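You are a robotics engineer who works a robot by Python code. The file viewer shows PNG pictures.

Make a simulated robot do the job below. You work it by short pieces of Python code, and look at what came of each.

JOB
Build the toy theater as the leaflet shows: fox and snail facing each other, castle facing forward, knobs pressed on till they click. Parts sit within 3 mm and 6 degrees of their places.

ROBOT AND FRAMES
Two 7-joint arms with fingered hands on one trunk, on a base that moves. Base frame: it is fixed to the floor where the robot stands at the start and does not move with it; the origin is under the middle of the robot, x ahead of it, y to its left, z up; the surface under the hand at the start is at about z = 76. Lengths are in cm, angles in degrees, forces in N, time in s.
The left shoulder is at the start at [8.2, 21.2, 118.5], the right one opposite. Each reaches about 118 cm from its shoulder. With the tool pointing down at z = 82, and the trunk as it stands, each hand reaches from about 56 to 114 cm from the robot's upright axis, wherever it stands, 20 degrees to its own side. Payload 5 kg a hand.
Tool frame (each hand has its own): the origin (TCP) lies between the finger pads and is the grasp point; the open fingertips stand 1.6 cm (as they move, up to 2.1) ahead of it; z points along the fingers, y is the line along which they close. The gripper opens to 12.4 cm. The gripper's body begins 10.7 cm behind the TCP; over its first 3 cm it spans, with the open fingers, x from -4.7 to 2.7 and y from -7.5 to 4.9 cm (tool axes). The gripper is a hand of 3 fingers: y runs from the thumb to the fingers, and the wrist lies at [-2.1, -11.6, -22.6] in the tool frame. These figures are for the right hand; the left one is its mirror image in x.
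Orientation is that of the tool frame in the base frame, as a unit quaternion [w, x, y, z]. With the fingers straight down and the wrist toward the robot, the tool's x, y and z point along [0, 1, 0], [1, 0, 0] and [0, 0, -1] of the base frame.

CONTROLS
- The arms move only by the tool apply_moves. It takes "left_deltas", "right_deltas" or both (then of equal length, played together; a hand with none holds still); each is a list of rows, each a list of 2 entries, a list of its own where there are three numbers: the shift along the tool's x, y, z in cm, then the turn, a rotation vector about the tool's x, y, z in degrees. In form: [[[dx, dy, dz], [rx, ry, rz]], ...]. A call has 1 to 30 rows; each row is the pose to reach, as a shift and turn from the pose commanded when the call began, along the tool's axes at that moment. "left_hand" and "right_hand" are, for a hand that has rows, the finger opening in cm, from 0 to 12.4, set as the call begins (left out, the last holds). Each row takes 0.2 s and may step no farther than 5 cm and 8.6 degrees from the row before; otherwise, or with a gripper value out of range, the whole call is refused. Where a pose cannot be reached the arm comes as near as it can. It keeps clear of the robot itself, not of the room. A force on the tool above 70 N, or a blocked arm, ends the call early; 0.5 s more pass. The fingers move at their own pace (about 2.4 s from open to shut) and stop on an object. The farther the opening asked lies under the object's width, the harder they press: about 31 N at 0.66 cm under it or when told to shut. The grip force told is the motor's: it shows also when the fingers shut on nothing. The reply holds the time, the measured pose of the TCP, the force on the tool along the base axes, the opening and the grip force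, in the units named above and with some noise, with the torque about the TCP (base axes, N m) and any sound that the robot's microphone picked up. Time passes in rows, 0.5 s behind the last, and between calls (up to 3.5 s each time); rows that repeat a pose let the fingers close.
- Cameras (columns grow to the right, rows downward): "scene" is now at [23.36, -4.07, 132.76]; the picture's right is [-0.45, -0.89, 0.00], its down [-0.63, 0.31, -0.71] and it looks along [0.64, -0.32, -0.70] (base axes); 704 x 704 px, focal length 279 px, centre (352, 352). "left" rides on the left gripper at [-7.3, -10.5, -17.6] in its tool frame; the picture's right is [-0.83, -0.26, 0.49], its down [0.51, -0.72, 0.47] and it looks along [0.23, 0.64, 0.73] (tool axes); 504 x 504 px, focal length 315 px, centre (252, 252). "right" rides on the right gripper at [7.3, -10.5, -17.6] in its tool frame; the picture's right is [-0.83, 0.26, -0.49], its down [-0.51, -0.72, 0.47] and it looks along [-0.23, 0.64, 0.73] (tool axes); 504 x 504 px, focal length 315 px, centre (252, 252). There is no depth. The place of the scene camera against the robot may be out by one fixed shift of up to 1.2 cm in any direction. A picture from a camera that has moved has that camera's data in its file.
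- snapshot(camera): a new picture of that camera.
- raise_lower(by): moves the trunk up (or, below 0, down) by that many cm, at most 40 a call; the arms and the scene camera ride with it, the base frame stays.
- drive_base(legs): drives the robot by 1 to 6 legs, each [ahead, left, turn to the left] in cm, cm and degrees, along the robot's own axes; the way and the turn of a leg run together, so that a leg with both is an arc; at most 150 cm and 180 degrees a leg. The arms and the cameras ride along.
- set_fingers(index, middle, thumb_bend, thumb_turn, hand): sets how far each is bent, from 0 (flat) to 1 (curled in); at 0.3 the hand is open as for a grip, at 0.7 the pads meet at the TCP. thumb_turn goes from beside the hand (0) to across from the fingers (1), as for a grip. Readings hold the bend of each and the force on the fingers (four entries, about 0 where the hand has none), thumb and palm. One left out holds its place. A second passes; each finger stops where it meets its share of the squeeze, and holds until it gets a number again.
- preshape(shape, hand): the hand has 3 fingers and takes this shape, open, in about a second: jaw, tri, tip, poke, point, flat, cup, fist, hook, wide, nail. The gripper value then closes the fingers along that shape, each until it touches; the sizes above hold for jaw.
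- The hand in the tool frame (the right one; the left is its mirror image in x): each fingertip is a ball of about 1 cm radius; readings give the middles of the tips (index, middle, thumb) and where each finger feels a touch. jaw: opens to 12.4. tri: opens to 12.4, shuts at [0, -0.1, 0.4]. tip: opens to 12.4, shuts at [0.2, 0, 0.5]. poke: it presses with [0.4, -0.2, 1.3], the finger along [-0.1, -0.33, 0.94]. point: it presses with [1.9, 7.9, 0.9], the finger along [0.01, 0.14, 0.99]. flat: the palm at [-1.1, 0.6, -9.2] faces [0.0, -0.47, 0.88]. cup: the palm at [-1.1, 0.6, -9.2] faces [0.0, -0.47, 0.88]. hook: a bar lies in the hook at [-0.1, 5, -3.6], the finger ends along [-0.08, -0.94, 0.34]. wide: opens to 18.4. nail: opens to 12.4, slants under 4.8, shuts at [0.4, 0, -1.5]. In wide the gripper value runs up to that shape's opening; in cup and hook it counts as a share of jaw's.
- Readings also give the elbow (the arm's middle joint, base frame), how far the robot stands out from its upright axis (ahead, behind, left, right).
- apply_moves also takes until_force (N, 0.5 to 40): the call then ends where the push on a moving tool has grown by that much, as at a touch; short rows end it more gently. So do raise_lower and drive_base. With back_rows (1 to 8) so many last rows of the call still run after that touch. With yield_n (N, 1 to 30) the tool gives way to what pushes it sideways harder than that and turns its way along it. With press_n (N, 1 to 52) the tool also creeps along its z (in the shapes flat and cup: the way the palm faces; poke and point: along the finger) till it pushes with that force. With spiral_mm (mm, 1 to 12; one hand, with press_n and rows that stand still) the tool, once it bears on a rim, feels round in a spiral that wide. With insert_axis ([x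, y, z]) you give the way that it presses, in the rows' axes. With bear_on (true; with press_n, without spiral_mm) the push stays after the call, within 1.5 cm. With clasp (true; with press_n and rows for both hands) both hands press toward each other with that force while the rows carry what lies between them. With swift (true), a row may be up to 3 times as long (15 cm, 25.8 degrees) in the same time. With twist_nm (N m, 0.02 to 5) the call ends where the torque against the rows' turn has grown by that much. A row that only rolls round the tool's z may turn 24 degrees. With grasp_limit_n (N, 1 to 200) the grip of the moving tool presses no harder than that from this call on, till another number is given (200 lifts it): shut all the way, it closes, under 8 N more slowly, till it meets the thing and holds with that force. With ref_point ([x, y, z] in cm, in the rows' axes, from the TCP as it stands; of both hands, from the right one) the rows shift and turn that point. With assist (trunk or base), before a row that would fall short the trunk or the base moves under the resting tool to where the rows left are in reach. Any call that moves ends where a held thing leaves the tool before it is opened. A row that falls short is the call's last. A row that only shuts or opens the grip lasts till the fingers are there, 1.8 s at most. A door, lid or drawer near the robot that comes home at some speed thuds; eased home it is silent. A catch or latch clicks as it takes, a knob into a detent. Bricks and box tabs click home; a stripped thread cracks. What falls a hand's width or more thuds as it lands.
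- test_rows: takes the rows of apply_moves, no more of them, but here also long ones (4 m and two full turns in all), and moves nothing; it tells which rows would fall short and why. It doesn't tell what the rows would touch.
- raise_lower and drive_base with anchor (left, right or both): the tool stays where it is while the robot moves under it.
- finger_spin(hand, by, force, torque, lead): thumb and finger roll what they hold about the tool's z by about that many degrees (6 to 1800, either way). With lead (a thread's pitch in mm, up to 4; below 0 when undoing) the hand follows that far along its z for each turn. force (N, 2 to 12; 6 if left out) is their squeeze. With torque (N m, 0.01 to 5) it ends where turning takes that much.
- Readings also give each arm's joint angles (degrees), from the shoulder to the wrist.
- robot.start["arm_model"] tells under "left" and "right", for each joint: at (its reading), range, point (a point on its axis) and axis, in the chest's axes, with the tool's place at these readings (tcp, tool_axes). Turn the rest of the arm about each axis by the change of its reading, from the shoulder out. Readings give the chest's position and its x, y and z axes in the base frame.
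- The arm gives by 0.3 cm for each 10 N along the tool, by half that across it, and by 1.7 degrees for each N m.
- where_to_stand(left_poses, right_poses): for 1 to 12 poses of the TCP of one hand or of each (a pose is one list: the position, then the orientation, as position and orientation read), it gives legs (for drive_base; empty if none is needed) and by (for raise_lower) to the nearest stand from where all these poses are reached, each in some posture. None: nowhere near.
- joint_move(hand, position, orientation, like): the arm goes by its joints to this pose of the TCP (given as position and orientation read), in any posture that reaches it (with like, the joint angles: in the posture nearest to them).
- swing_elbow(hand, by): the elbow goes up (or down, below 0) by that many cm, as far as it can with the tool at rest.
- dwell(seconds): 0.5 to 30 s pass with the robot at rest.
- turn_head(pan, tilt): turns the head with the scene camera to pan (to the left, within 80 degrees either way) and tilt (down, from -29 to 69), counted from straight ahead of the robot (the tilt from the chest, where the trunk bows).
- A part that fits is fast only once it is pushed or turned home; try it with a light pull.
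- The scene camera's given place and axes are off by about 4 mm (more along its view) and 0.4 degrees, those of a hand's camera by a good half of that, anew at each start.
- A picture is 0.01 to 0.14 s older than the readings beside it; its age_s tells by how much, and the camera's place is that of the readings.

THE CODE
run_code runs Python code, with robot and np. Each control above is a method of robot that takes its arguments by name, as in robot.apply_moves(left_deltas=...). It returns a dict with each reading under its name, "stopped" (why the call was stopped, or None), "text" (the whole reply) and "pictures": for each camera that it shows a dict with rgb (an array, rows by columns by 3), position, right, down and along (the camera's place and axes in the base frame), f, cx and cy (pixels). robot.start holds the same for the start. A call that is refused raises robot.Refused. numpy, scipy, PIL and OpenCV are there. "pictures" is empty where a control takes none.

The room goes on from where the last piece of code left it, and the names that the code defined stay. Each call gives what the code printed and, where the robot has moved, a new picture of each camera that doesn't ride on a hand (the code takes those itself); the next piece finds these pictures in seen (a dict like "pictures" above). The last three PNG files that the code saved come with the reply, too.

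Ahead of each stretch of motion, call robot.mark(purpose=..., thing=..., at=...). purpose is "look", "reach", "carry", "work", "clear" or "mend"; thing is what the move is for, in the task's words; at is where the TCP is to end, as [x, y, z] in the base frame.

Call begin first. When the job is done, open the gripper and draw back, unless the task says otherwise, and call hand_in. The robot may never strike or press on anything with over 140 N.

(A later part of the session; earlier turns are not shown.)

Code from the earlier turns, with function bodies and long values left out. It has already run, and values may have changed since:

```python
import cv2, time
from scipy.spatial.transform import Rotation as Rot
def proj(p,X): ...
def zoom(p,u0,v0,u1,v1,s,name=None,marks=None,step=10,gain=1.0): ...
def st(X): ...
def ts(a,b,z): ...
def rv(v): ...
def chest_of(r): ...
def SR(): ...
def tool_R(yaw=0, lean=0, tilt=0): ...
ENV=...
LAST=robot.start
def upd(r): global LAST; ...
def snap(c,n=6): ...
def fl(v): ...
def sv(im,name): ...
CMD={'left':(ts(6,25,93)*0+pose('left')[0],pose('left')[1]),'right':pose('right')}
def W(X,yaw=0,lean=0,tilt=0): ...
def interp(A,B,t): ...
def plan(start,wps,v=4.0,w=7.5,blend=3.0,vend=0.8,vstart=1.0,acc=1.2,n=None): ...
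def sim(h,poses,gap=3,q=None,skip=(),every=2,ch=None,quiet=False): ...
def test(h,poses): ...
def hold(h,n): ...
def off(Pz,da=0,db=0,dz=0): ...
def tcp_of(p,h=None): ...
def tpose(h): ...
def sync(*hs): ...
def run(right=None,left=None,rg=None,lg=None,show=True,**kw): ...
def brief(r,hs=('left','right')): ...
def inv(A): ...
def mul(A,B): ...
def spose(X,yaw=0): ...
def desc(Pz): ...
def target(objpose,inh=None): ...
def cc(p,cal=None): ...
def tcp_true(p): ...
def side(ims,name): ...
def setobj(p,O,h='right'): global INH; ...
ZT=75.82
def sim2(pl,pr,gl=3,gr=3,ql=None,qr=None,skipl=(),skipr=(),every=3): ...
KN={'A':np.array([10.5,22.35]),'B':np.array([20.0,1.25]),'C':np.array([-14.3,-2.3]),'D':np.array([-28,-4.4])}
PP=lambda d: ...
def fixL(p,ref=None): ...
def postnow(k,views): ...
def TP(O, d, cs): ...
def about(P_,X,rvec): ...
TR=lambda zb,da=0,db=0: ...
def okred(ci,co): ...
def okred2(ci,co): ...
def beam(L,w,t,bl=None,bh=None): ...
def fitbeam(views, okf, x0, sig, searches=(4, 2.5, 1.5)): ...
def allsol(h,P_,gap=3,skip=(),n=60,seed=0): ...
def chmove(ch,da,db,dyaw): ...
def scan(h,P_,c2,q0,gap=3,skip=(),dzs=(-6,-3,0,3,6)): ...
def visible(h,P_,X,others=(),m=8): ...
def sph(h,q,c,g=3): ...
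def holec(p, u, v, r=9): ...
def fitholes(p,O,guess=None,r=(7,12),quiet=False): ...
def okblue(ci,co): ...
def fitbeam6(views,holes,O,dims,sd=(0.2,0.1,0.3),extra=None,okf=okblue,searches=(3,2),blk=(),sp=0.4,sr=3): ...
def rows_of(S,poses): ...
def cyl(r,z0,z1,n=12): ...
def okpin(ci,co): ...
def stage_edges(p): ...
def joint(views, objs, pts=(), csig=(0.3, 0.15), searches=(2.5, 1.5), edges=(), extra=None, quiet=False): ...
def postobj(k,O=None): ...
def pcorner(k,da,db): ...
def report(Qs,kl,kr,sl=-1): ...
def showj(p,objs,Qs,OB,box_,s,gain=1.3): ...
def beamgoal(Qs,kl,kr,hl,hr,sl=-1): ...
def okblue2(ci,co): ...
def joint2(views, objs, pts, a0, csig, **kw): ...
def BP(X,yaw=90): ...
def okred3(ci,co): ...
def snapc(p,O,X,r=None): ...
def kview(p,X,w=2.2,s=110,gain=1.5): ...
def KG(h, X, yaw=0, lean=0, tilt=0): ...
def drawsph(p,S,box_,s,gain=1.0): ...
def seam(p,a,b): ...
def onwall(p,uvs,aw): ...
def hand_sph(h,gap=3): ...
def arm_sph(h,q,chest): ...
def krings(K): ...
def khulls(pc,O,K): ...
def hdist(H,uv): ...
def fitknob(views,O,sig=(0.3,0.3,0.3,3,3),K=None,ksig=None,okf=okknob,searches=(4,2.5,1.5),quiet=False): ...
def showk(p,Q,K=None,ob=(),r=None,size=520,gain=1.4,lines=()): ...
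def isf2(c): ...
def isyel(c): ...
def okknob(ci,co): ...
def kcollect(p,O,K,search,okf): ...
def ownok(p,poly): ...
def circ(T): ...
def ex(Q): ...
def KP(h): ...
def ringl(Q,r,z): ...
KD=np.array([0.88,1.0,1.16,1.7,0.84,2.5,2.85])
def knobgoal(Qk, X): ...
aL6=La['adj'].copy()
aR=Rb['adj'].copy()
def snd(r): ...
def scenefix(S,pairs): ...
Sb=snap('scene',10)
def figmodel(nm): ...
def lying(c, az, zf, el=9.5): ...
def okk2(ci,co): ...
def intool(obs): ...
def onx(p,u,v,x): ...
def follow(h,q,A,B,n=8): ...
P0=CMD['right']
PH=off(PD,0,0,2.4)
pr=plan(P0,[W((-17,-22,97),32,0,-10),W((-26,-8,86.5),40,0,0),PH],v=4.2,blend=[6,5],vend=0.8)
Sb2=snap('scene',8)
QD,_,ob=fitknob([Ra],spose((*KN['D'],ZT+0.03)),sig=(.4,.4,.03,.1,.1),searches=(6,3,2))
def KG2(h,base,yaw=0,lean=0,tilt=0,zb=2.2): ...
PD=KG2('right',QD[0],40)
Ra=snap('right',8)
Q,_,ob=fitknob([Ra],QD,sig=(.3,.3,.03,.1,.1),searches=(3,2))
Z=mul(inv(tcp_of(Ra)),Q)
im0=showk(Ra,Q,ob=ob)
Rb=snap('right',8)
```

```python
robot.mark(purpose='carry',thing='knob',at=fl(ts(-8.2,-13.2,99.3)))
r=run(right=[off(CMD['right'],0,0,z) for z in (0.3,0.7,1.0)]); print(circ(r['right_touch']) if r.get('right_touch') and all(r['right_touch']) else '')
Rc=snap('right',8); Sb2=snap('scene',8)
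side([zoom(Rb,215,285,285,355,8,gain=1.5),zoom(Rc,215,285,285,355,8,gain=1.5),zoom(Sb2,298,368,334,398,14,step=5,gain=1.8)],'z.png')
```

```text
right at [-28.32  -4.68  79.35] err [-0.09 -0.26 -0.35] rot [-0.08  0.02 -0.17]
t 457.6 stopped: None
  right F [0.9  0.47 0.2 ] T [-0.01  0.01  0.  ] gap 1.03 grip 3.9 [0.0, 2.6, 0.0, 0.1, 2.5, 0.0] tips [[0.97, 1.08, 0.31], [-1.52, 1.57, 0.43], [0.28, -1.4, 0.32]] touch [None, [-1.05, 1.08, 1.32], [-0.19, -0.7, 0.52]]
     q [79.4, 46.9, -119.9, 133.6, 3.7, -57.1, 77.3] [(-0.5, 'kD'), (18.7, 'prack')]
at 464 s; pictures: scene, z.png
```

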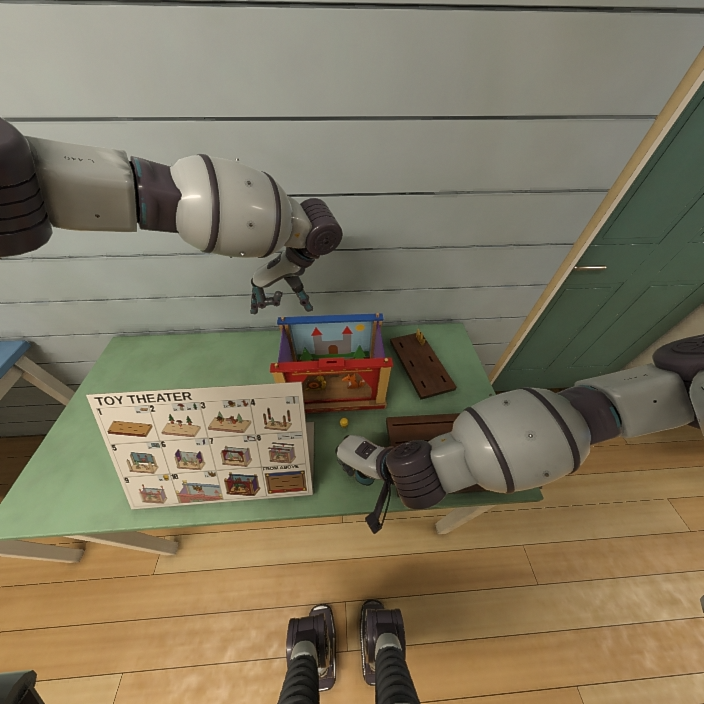

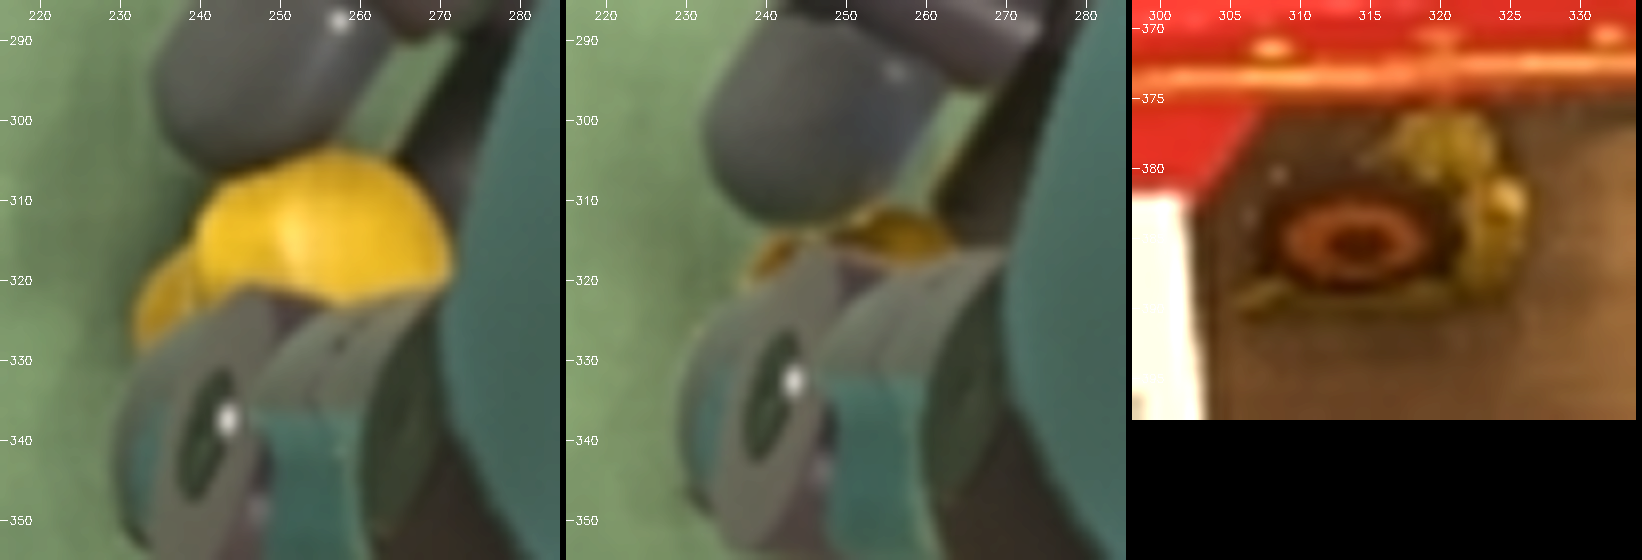

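```python
Rc=snap('right',8); Sb2=snap('scene',10); Sb2['adj']=Sb['adj'].copy()
side([showk(Rc,Q,size=700,gain=1.6),showk(Sb2,Q,r=25,size=700)],'z.png')
```

```text
at 472 s; pictures: z.png
```

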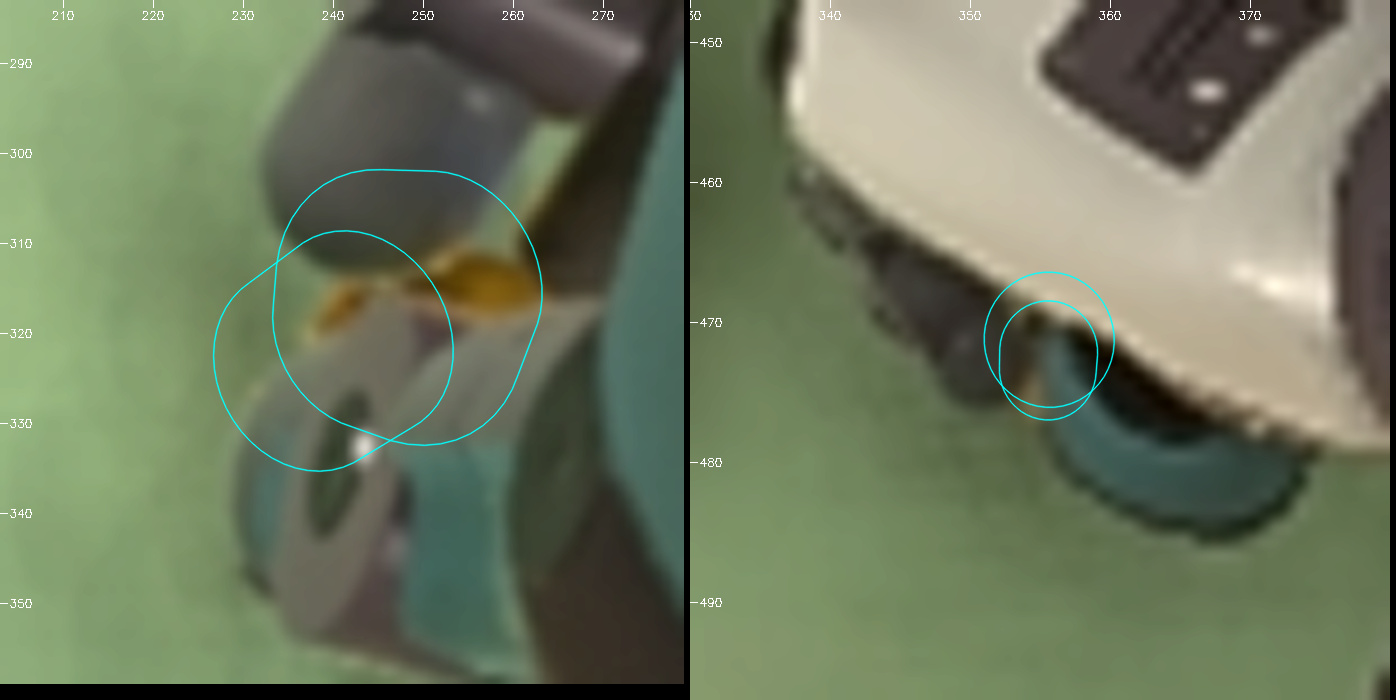

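```python
r=upd(robot.dwell(seconds=0.5)); brief(r,('right',)); print(r['right_bend'],r['left_bend'],r['left_fingertips'])
Rc=snap('right',8); sv(zoom(Rc,190,250,330,400,6,gain=1.6),'z.png')
```

```text
t 474.6 stopped: None
  right F [-0.02 -0.04  0.2 ] T [-0.01 -0.02 -0.01] gap 0.7 grip 3.8 [0.2, 3.5, 0.0, 0.0, 3.1, 0.1] tips [[0.88, 0.86, 0.4], [-1.54, 1.38, 0.48], [0.15, -1.48, 0.36]] touch [None, [-0.96, 0.89, 1.35], [-0.28, -0.76, 0.67]]
     q [79.4, 46.9, -119.9, 133.6, 3.7, -57.1, 77.3] [(-0.6, 'kD'), (18.7, 'prack')]
[0.7, 0.67, 0.67, 1.0] [0.3, 0.93, 0.3, 0.97] [[0.01, 7.11, 0.33], [1.3, -0.38, -5.62], [-0.06, -7.35, 0.24]]
at 478 s; pictures: scene, z.png
```

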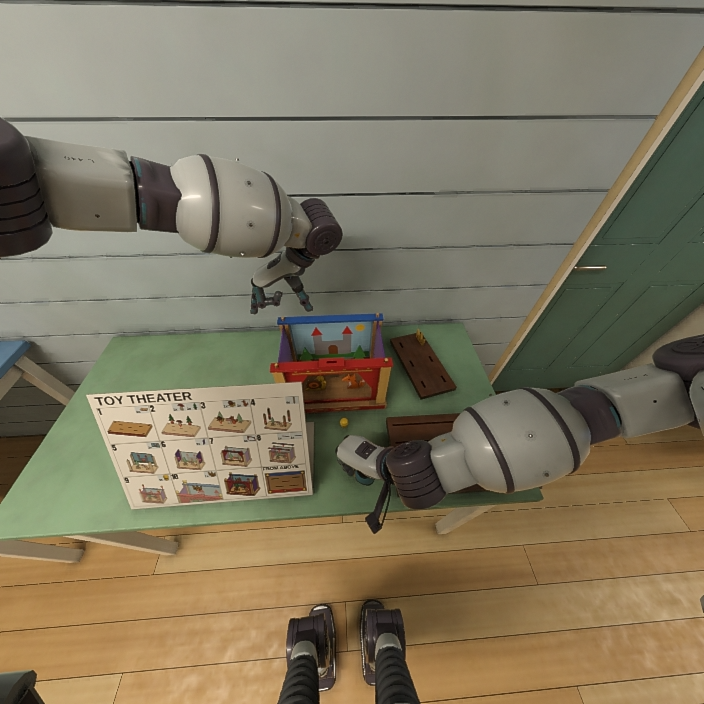

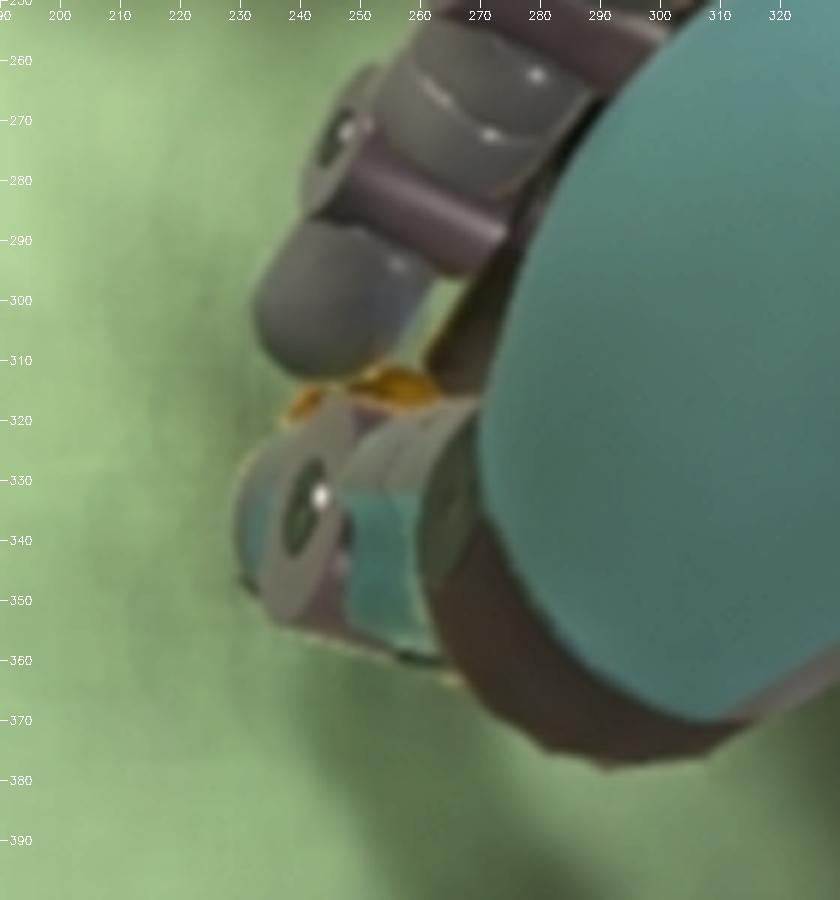

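```python
Tt=tcp_of(Rc); A=np.array([-1.0,0.97,1.33]);B=np.array([-0.24,-0.73,0.6]); d=(A-B)/np.linalg.norm(A-B); m=(A+B)/2; print(np.linalg.norm(A-B),d)
def kfrom(m,dn,zc):
    z=-dn/np.linalg.norm(dn); x=np.cross([0,1,0],z); x/=np.linalg.norm(x); return mul(Tt,(m-z*zc,np.stack([x,np.cross(z,x),z],1)))
dn0=np.array([0,0,1.])-d*d[2]; dn0/=np.linalg.norm(dn0); ims=[];ims2=[]
Sb2=snap('scene',12); Sb2['adj']=Sb['adj'].copy()
for ang in (-25,0,25):
    Kq=kfrom(m,Rot.from_rotvec(d*np.radians(ang)).apply(dn0),2.2); print(ang,st(Kq[0]),np.degrees(np.arccos(Kq[1][2,2])))
    ims.append(showk(Rc,Kq,size=480,gain=1.6))
side(ims,'z.png'); sv(zoom(Sb2,335,450,385,495,16,step=5,gain=2),'z2.png')
```

```text
2.000124996093994 [-0.38  0.85  0.36]
-25 [-28.27  -6.18  76.53] 32.42725448341259
0 [-28.6   -5.3   76.34] 21.154614339202947
25 [-28.78  -4.39  76.53] 32.178787466820076
at 484 s; pictures: z.png, z2.png
```

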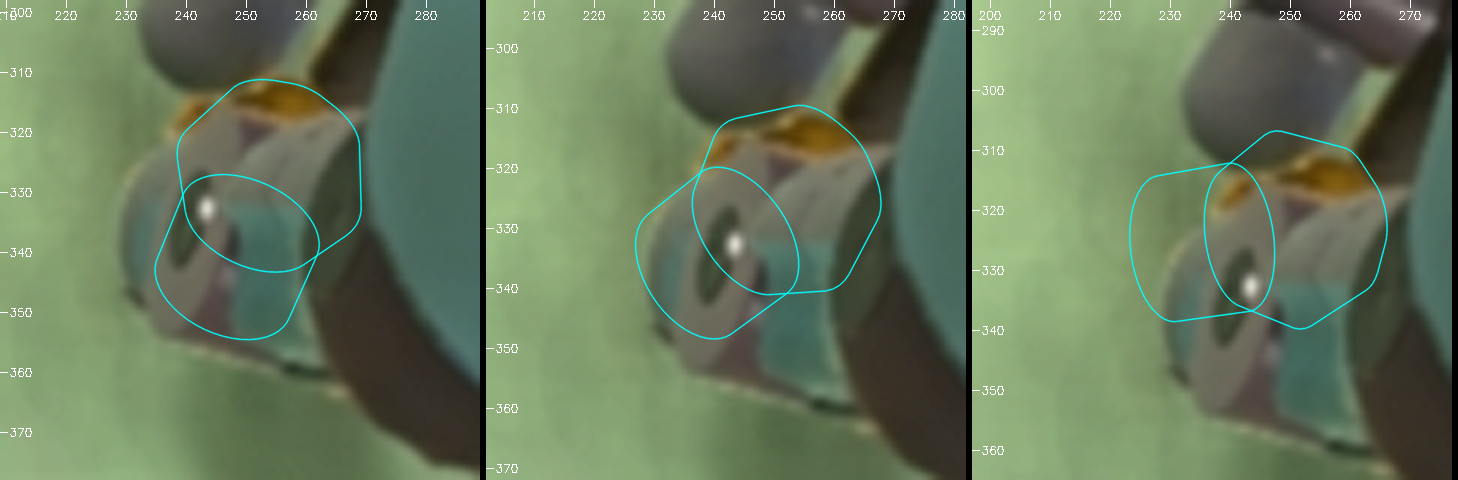

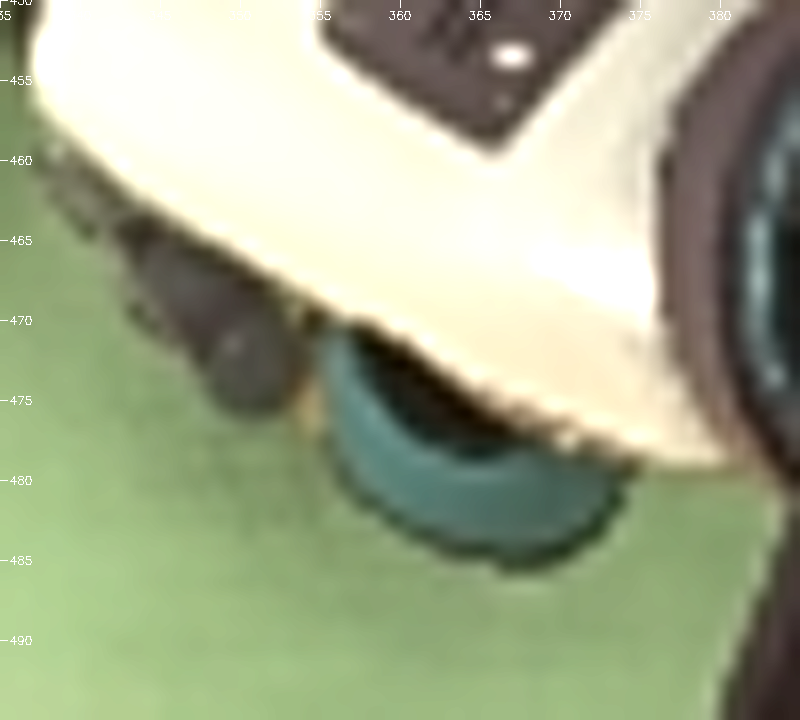

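```python
import inspect
pS=snap('scene'); pR=snap('right'); pL=snap('left')
sv(cv2.resize(pS['rgb'],None,fx=1.5,fy=1.5,interpolation=cv2.INTER_CUBIC),'s.png')
sv(cv2.resize(pR['rgb'],None,fx=2,fy=2,interpolation=cv2.INTER_CUBIC),'r.png')
sv(cv2.resize(pL['rgb'],None,fx=2,fy=2,interpolation=cv2.INTER_CUBIC),'l.png')
print(LAST['text'])
```

```text
t: 474.6
left_position: [97.92, -20.34, 100.63]
left_orientation: [-0.001, 0.126, 0.992, 0.001]
left_contact_force: [-0.4, -0.1, -0.2]
left_mean force: [-0.04, 0.17, 0.17]
left_ft_torque: [0.02, 0.01, 0.04]
left_finger_gap: 11.73
left_grasp_force: 0.1
left_shape: tip
left_bend: [0.3, 0.93, 0.3, 0.97]
left_finger forces: [0.1, 0.1, 0.0, 0.0, 0.0, 0.0]
left_fingertips: [[0.01, 7.11, 0.33], [1.3, -0.38, -5.62], [-0.06, -7.35, 0.24]]
left_joint angles: [112.6, 20.9, -117.7, 84.9, -95.8, 99.9, -26.4]
left_elbow: [79.4, 7.68, 139.95]
right_position: [57.77, -26.96, 79.4]
right_orientation: [0.001, 0.547, 0.837, 0.001]
right_contact_force: [-0.1, -0.6, 0.3]
right_mean force: [-0.03, -0.03, 0.2]
right_ft_torque: [-0.02, -0.02, -0.01]
right_finger_gap: 0.7
right_grasp_force: 3.8
right_shape: jaw
right_bend: [0.7, 0.67, 0.67, 1.0]
right_finger forces: [0.2, 3.5, 0.0, 0.0, 3.1, 0.1]
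right_fingertips: [[0.88, 0.86, 0.4], [-1.54, 1.38, 0.48], [0.15, -1.48, 0.36]]
right_touch: [-, [-0.96, 0.89, 1.35], [-0.28, -0.76, 0.67]]
right_joint angles: [79.4, 46.9, -119.9, 133.6, 3.7, -57.1, 77.3]
right_elbow: [40.85, -73.71, 118.91]
trunk travel left (down, up): [-53.2, 3.2]
robot x, y, heading: [23.47, -12.66, -16.5]
stands out: [83.4, 26.0, 44.6, 63.0]
chest position: [24.26, -13.02, 135.32]
chest axes: [[0.9315, -0.2716, -0.2419], [0.2799, 0.96, 0.0], [0.2322, -0.0677, 0.9703]]
head pan, tilt: [-4.1, 49.9]
at 492 s; pictures: s.png, r.png, l.png
```

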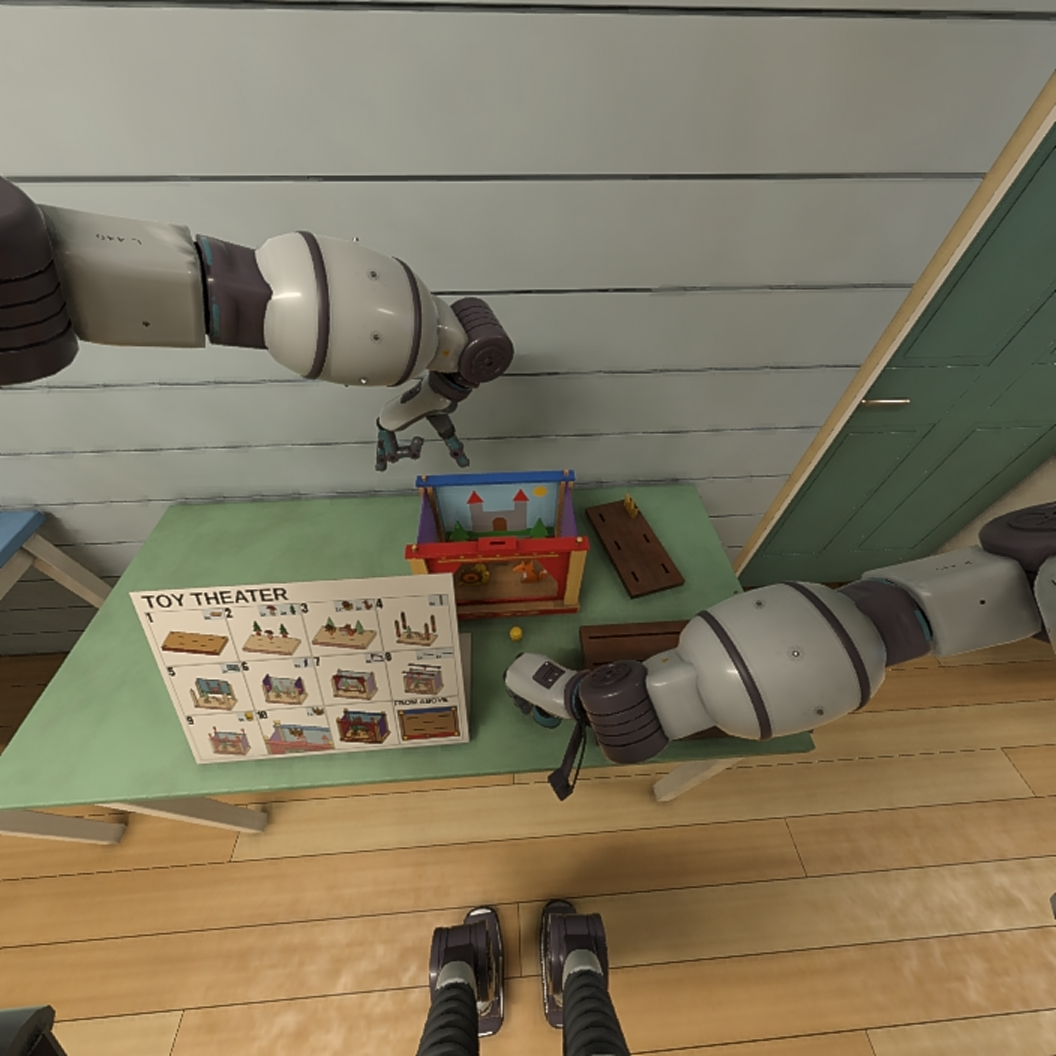

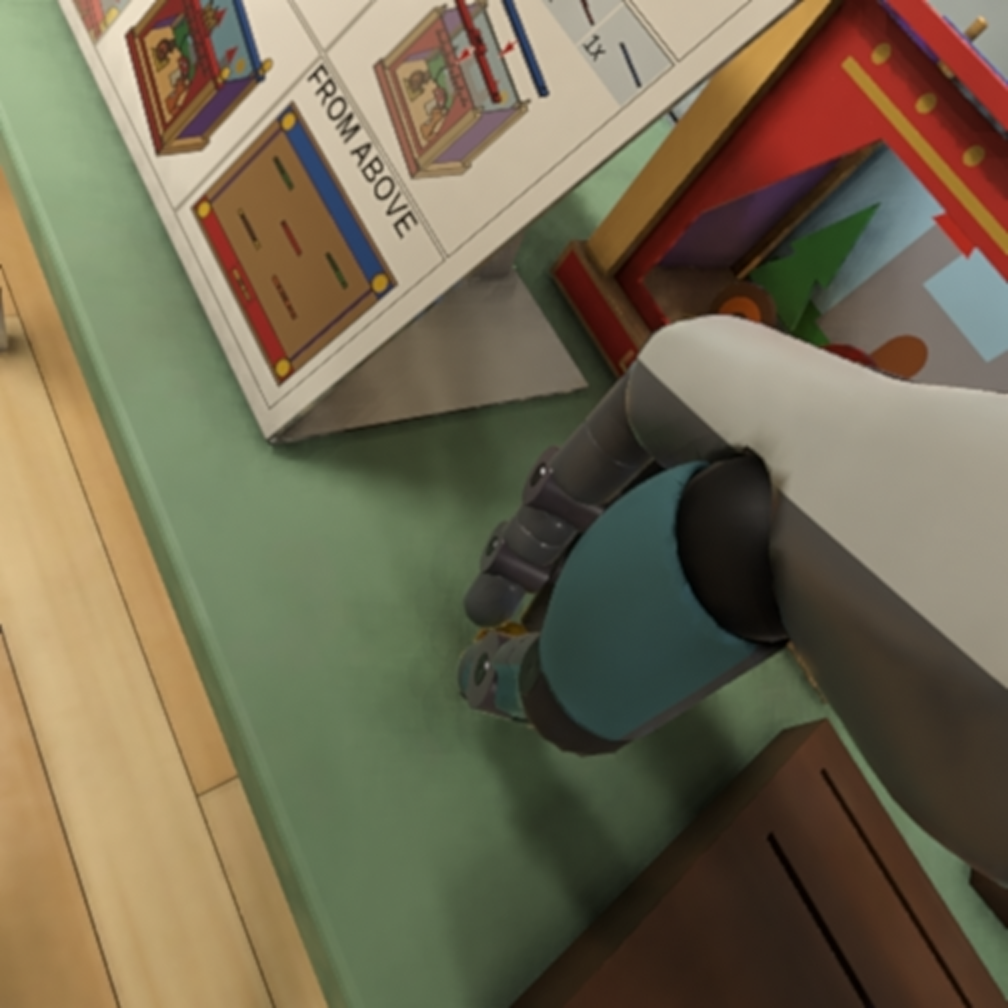

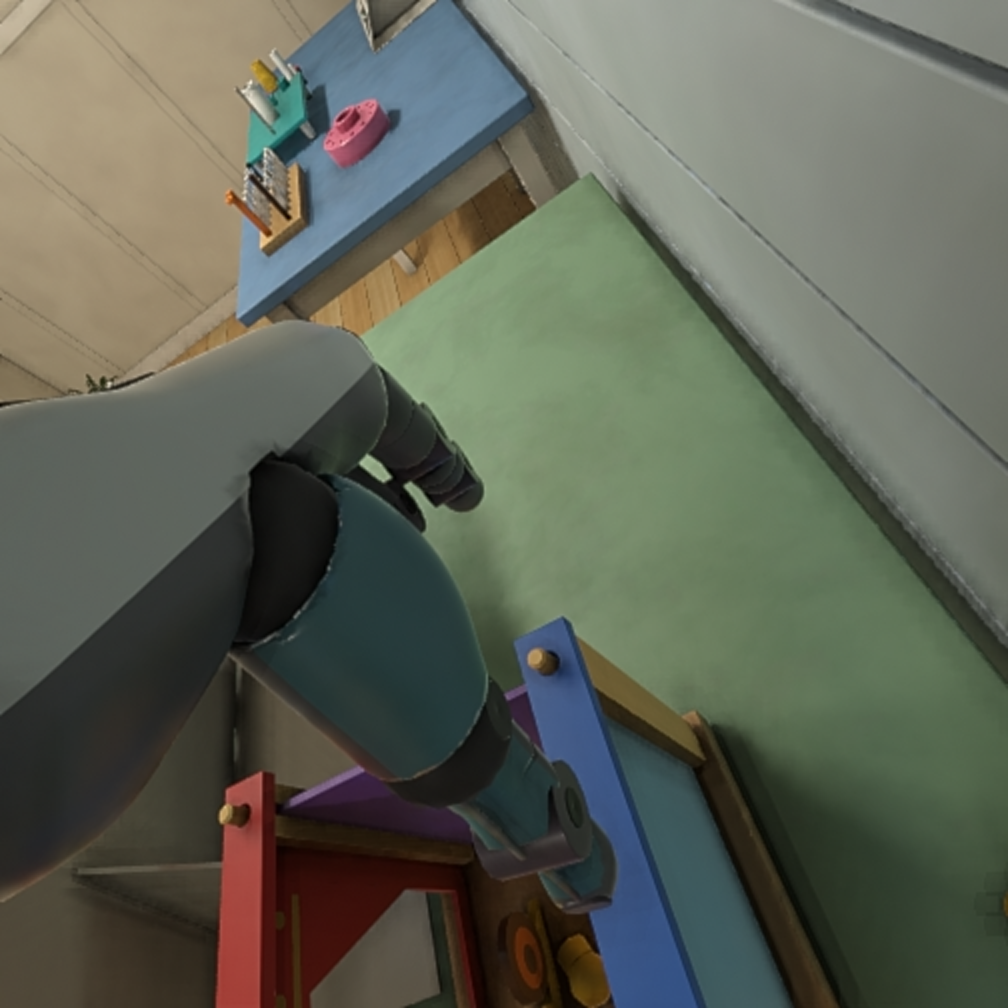

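```python
im1=zoom(pR,215,280,295,360,10,gain=1.8,step=10)
c=proj(cc(pS),ts(-28.3,-4.7,77.5)); print(c)
im2=zoom(pS,int(c[0])-30,int(c[1])-30,int(c[0])+30,int(c[1])+30,13,gain=1.6)
side([im1,im2],'z.png')
print(KD); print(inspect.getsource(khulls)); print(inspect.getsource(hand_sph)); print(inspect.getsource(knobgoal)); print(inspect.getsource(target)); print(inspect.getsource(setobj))
print(ENV.keys())
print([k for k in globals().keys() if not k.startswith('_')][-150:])
```

```text
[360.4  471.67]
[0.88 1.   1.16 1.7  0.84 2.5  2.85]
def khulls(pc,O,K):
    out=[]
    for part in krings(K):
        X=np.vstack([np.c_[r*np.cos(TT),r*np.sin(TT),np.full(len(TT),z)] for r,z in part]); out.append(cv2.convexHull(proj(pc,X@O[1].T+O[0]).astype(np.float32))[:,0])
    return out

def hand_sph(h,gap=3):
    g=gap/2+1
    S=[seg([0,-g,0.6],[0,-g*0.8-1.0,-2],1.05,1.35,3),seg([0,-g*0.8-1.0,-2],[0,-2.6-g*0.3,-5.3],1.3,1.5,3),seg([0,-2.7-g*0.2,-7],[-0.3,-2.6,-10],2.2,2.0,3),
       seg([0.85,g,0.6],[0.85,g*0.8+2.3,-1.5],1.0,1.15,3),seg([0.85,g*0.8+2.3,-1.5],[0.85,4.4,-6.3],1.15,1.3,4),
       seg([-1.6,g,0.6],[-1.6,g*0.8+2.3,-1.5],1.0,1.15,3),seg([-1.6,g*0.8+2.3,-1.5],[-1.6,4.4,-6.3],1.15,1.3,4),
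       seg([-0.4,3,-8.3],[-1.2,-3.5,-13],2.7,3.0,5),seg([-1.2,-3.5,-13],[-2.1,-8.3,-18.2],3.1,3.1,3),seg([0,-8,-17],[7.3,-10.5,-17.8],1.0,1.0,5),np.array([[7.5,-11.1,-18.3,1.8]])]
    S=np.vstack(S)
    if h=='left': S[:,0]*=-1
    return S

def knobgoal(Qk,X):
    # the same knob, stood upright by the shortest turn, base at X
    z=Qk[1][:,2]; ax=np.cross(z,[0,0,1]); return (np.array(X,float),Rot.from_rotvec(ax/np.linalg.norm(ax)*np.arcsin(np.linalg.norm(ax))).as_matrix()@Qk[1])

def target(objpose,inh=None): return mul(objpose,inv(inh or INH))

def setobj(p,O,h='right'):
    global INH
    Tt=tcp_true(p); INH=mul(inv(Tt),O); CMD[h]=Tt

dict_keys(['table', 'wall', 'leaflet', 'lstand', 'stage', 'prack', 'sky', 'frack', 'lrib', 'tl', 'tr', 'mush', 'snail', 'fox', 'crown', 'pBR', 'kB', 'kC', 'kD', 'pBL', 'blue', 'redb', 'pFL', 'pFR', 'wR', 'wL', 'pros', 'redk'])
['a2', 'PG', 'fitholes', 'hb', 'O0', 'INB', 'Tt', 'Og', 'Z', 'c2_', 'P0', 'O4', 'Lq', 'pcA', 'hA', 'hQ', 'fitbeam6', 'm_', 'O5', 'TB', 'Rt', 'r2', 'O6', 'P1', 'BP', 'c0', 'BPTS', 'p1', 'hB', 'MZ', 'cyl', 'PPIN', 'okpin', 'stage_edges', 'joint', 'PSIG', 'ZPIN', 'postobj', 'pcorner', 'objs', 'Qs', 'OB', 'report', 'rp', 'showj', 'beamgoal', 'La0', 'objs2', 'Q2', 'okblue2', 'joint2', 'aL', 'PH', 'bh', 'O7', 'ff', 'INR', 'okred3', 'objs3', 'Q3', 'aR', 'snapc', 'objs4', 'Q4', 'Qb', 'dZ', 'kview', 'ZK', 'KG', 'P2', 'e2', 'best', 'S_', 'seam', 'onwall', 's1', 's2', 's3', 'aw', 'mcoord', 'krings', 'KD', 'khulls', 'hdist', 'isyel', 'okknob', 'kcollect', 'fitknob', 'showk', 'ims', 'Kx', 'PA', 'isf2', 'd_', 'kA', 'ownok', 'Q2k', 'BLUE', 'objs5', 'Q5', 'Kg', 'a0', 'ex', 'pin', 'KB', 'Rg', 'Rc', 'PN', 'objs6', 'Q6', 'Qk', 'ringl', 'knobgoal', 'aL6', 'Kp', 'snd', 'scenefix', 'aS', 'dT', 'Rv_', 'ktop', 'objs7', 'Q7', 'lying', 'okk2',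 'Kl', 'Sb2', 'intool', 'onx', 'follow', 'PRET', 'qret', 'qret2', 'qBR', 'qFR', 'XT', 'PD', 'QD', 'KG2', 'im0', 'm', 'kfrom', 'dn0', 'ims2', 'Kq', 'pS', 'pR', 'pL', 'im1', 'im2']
at 492 s; pictures: z.png
```

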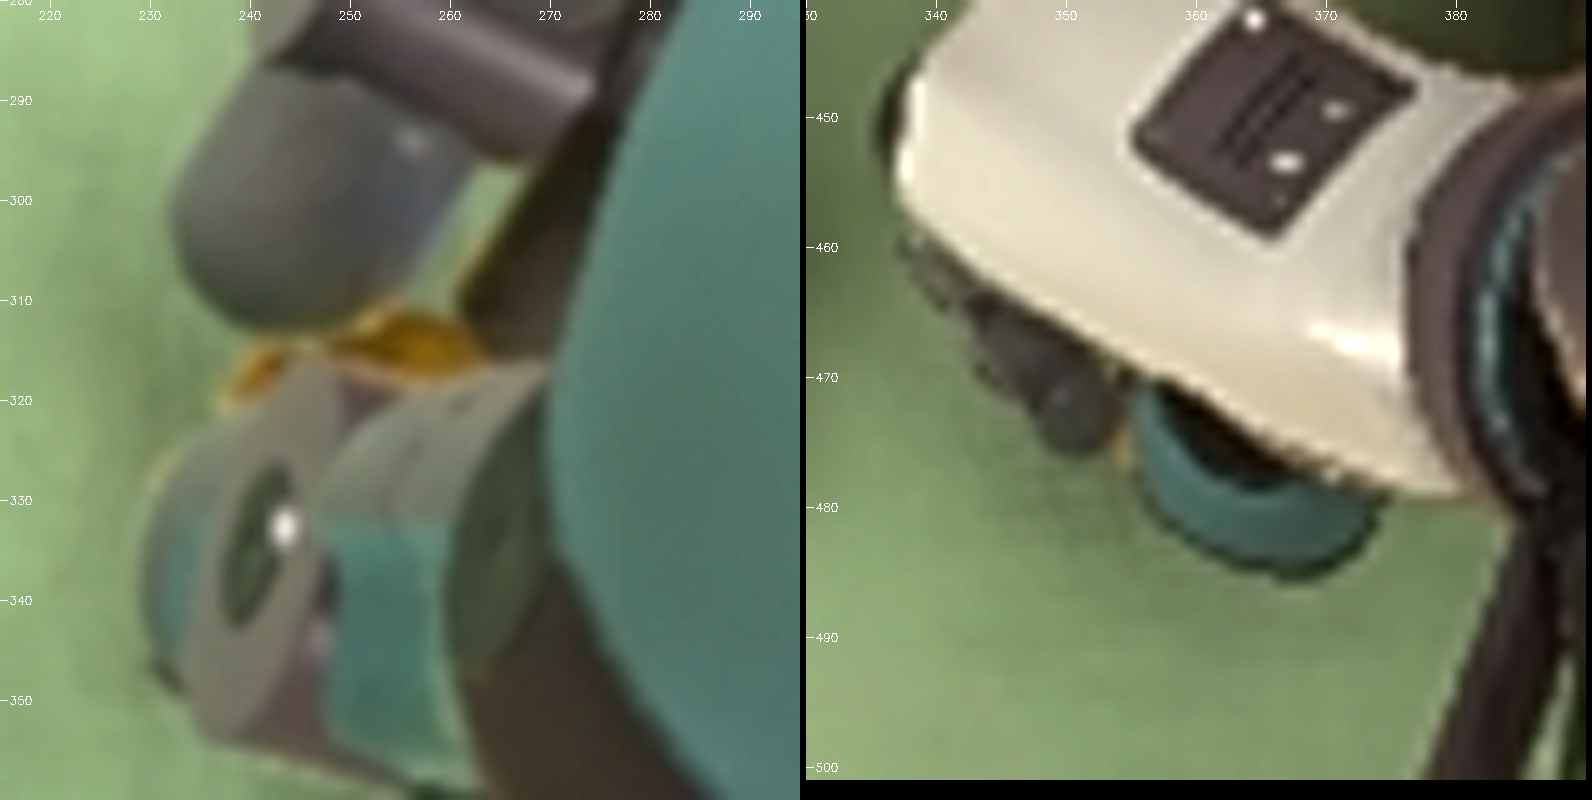

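```python
pR['adj']=aR if 'aR' in globals() else None
print(aR, aL6)
Tt=tcp_true(pR); print(desc(Tt), st(tpose('right')[0]))
print(m,dn0)
def kpose(c,ax):
    z=np.array(ax,float); z/=np.linalg.norm(z); x=np.cross([0,1,0],z); x/=np.linalg.norm(x)
    return mul(Tt,(np.array(c)-1.7*z,np.stack([x,np.cross(z,x),z],1)))
def ov(p,Q,box_,s,gain=1.8):
    im=zoom(p,*box_,s,gain=gain); pc=cc(p)
    for H in khulls(pc,Q,KD): cv2.polylines(im,[np.round(((H-box_[:2])*s-0.5)*16).astype(np.int32)],True,(0,255,255),1,cv2.LINE_AA,4)
    return im
del pR['adj']
Tt=tcp_true(pR)
ims=[];ims2=[]
for c,ax in [((-0.53,-0.15,1.7),(0,0,-1)),((-0.53,-0.15,1.6),(-0.15,0.36,-0.92)),((-0.6,0.0,1.3),(-0.15,0.36,-0.92))]:
    Q=kpose(c,ax); print(st(Q[0]),st(Q[0]+Q[1]@[0,0,1.7]))
    ims.append(ov(pR,Q,(215,290,275,350),9)); ims2.append(ov(pS,Q,(340,460,370,490),18))
sv(np.vstack([np.hstack(ims),np.hstack(ims2)]),'z.png')
```

```text
[-0.34 -0.06 -0.05  0.07 -0.16  0.1 ] [ 0.18  0.02  0.03 -0.05  0.11 -0.06]
(array([-28.6 ,  -4.78,  79.33]), array([ 75.79, 162.86,   0.33])) [-28.33  -4.68  79.35]
[-0.62  0.12  0.97] [ 0.15 -0.33  0.93]
[-28.09  -5.19  75.95] [-28.09  -5.19  77.65]
[-28.72  -5.39  76.19] [-28.1   -5.19  77.75]
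[-28.56  -5.34  76.49] [-27.94  -5.14  78.05]
at 494 s; pictures: z.png
```

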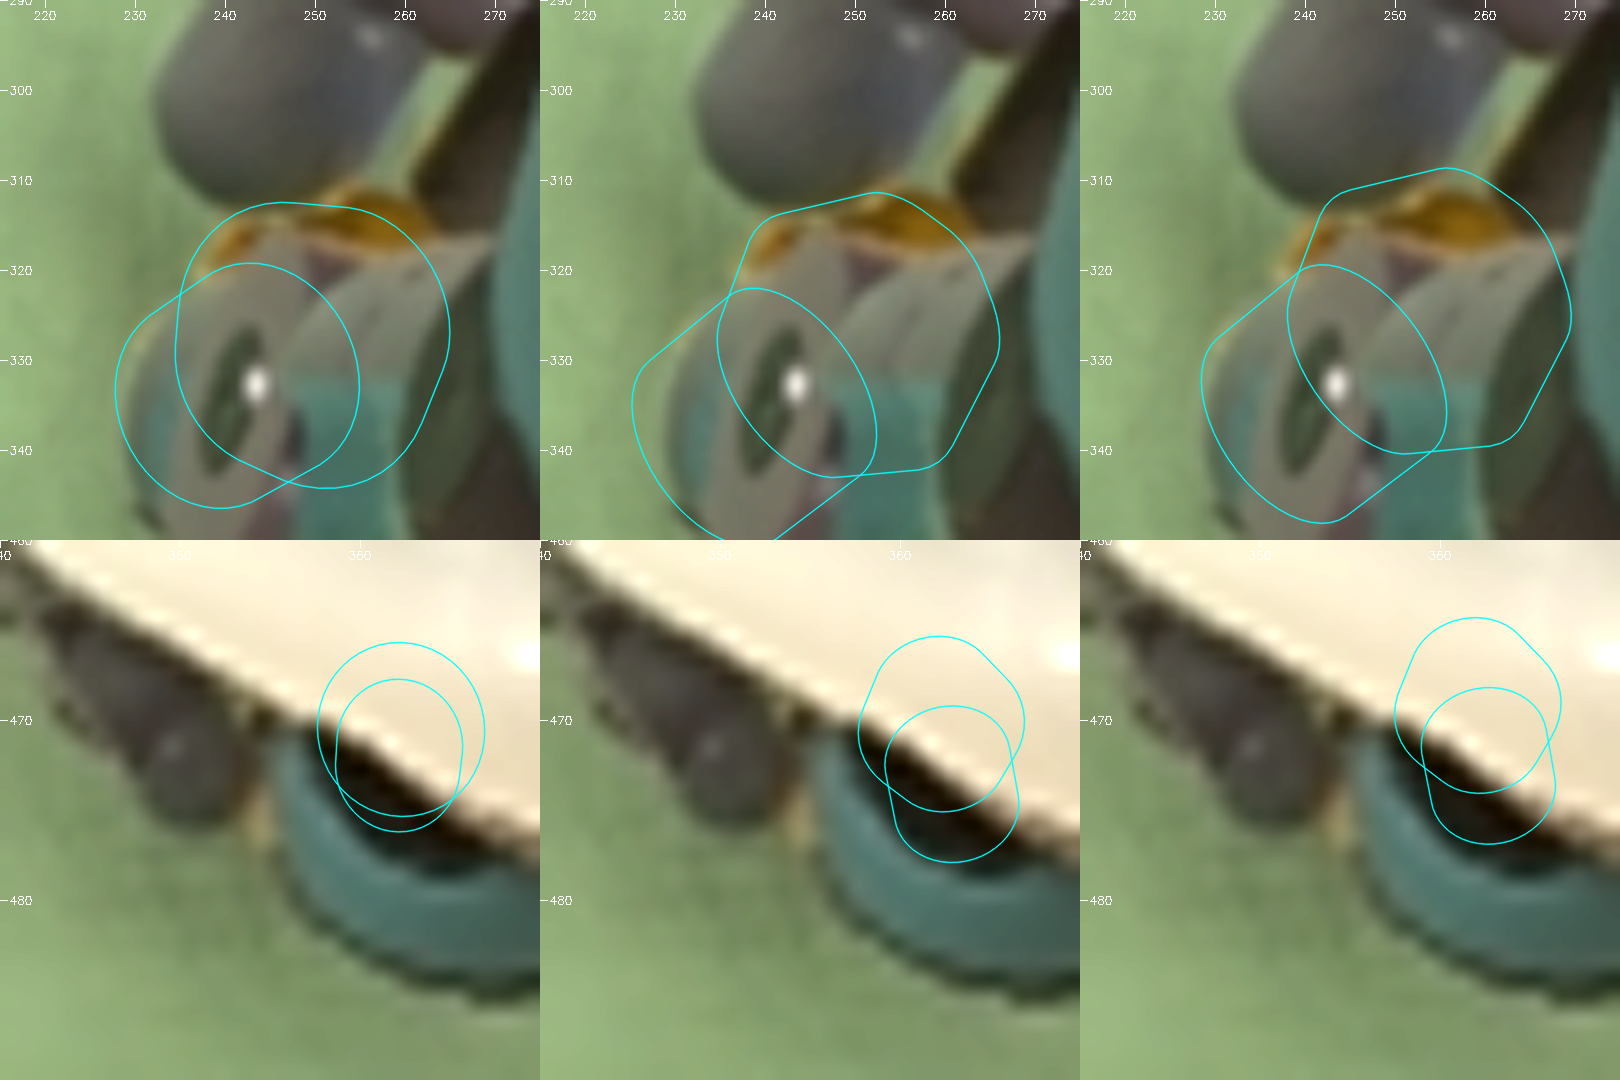

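```python
ch=chest_of(LAST); sync()
P0=CMD['right']; ax=np.array([-0.3,0.954,0])
P1=about(P0,(-28.2,-5.1,76.3),-9*ax)
P2=off(P1,dz=-0.35)
ps=[interp(P0,P1,t) for t in (0.25,0.5,0.75,1)]+[interp(P1,P2,t) for t in (0.33,0.66,1)]
sim('right',ps,gap=1,skip=('kD','table'),quiet=True)
robot.mark(purpose='mend',thing='yellow knob',at=fl(P2[0]))
r=run(right=ps,until_force=1.2)
pR2=snap('right'); sv(zoom(pR2,205,270,305,370,8,gain=1.8),'z.png')
```

```text
sim right 7 rows hand (5.7, 'leaflet', 0) arm (17.1, 'prack', 6) err 0.0 margin 9 q [  73.   49. -120.  134.  -13.  -59.   80.]
right at [-28.79  -4.69  79.42] err [-0.    0.13  0.46] rot [-0.05  0.45  0.02]
t 499.1 stopped: stopped in row 7 (right hand): the force on the tool changed by as much as was asked; the commanded pose now lies on the row's line, as far along as the tool got
  * stopped in row 7 (right hand) the force on the tool changed by as much as was asked; the commanded pose now lies on the row's line, as far along as the tool got
  right F [ 0.07 -0.6   1.4 ] T [ 0.03 -0.   -0.01] gap 0.42 grip 5.1 [0.1, 3.5, 0.1, 0.0, 3.4, 0.0] tips [[0.92, 0.84, 0.46], [-1.62, 1.39, 0.55], [0.12, -1.38, 0.37]] touch [None, [-1.08, 0.95, 1.27], [-0.36, -0.68, 0.8]]
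     q [74.1, 49.0, -119.9, 134.8, -11.9, -59.4, 80.5] [(-0.8, 'kD'), (17.5, 'prack')]
at 502 s; pictures: scene, z.png
```

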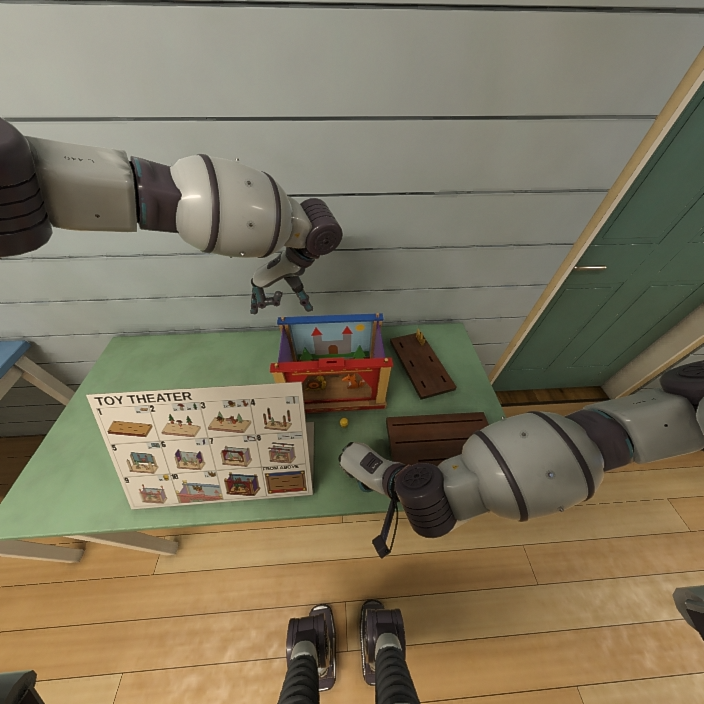

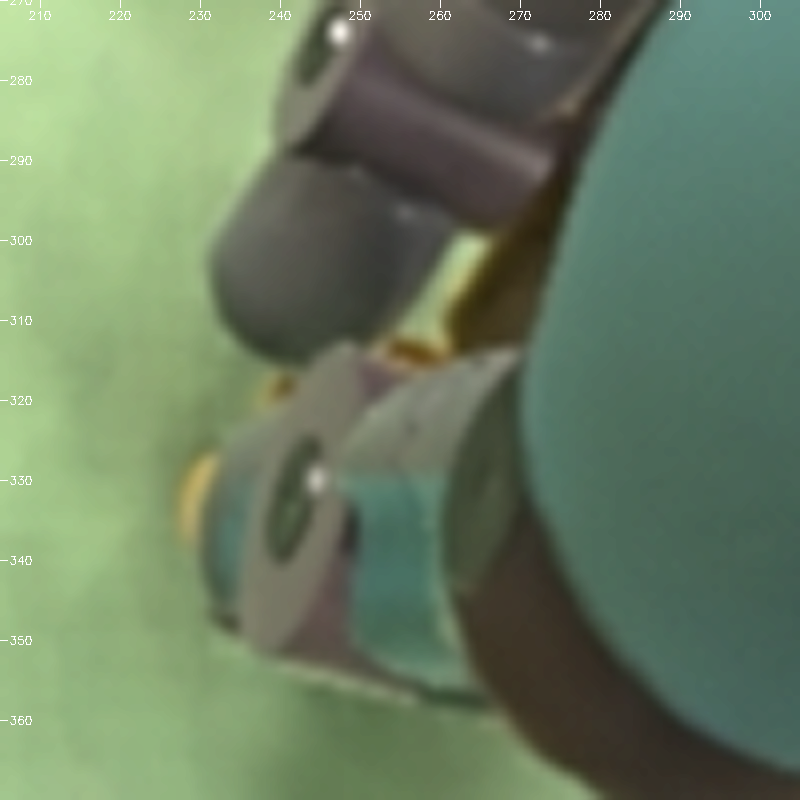

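```python
Tt=tcp_true(pR2); print(desc(Tt))
tm=np.array([-1.08,0.95,1.27]); tt=np.array([-0.36,-0.68,0.8])
for t in (tm,tt): print(st(Tt[0]+Tt[1]@t))
mid=Tt[0]+Tt[1]@((tm+tt)/2); print('mid',st(mid))
ims=[]
for la,lb in [(0,0),(10,3),(20,6)]:
    Rm=SR()@rv([-lb,la,0]); z=Rm[:,2]; h=(mid[2]-0.1-75.82-0.88*np.sin(np.radians(np.hypot(la,lb))))/z[2]
    Q=(mid-[0,0,0.1]-z*h,Rm); print(h,st(Q[0])); ims.append(ov(pR2,Q,(215,290,275,350),9))
sv(np.hstack(ims),'z.png')
```

```text
(array([-28.77,  -4.69,  79.42]), array([ 73.25, 156.97,   8.92]))
[-27.18  -4.86  78.37]
[-28.94  -5.37  78.56]
mid [-28.06  -5.12  78.46]
2.543704118747712 [-28.06  -5.12  75.82]
2.4243758117988183 [-28.48  -5.24  75.98]
2.386806047598173 [-28.87  -5.36  76.13]
at 502 s; pictures: z.png
```

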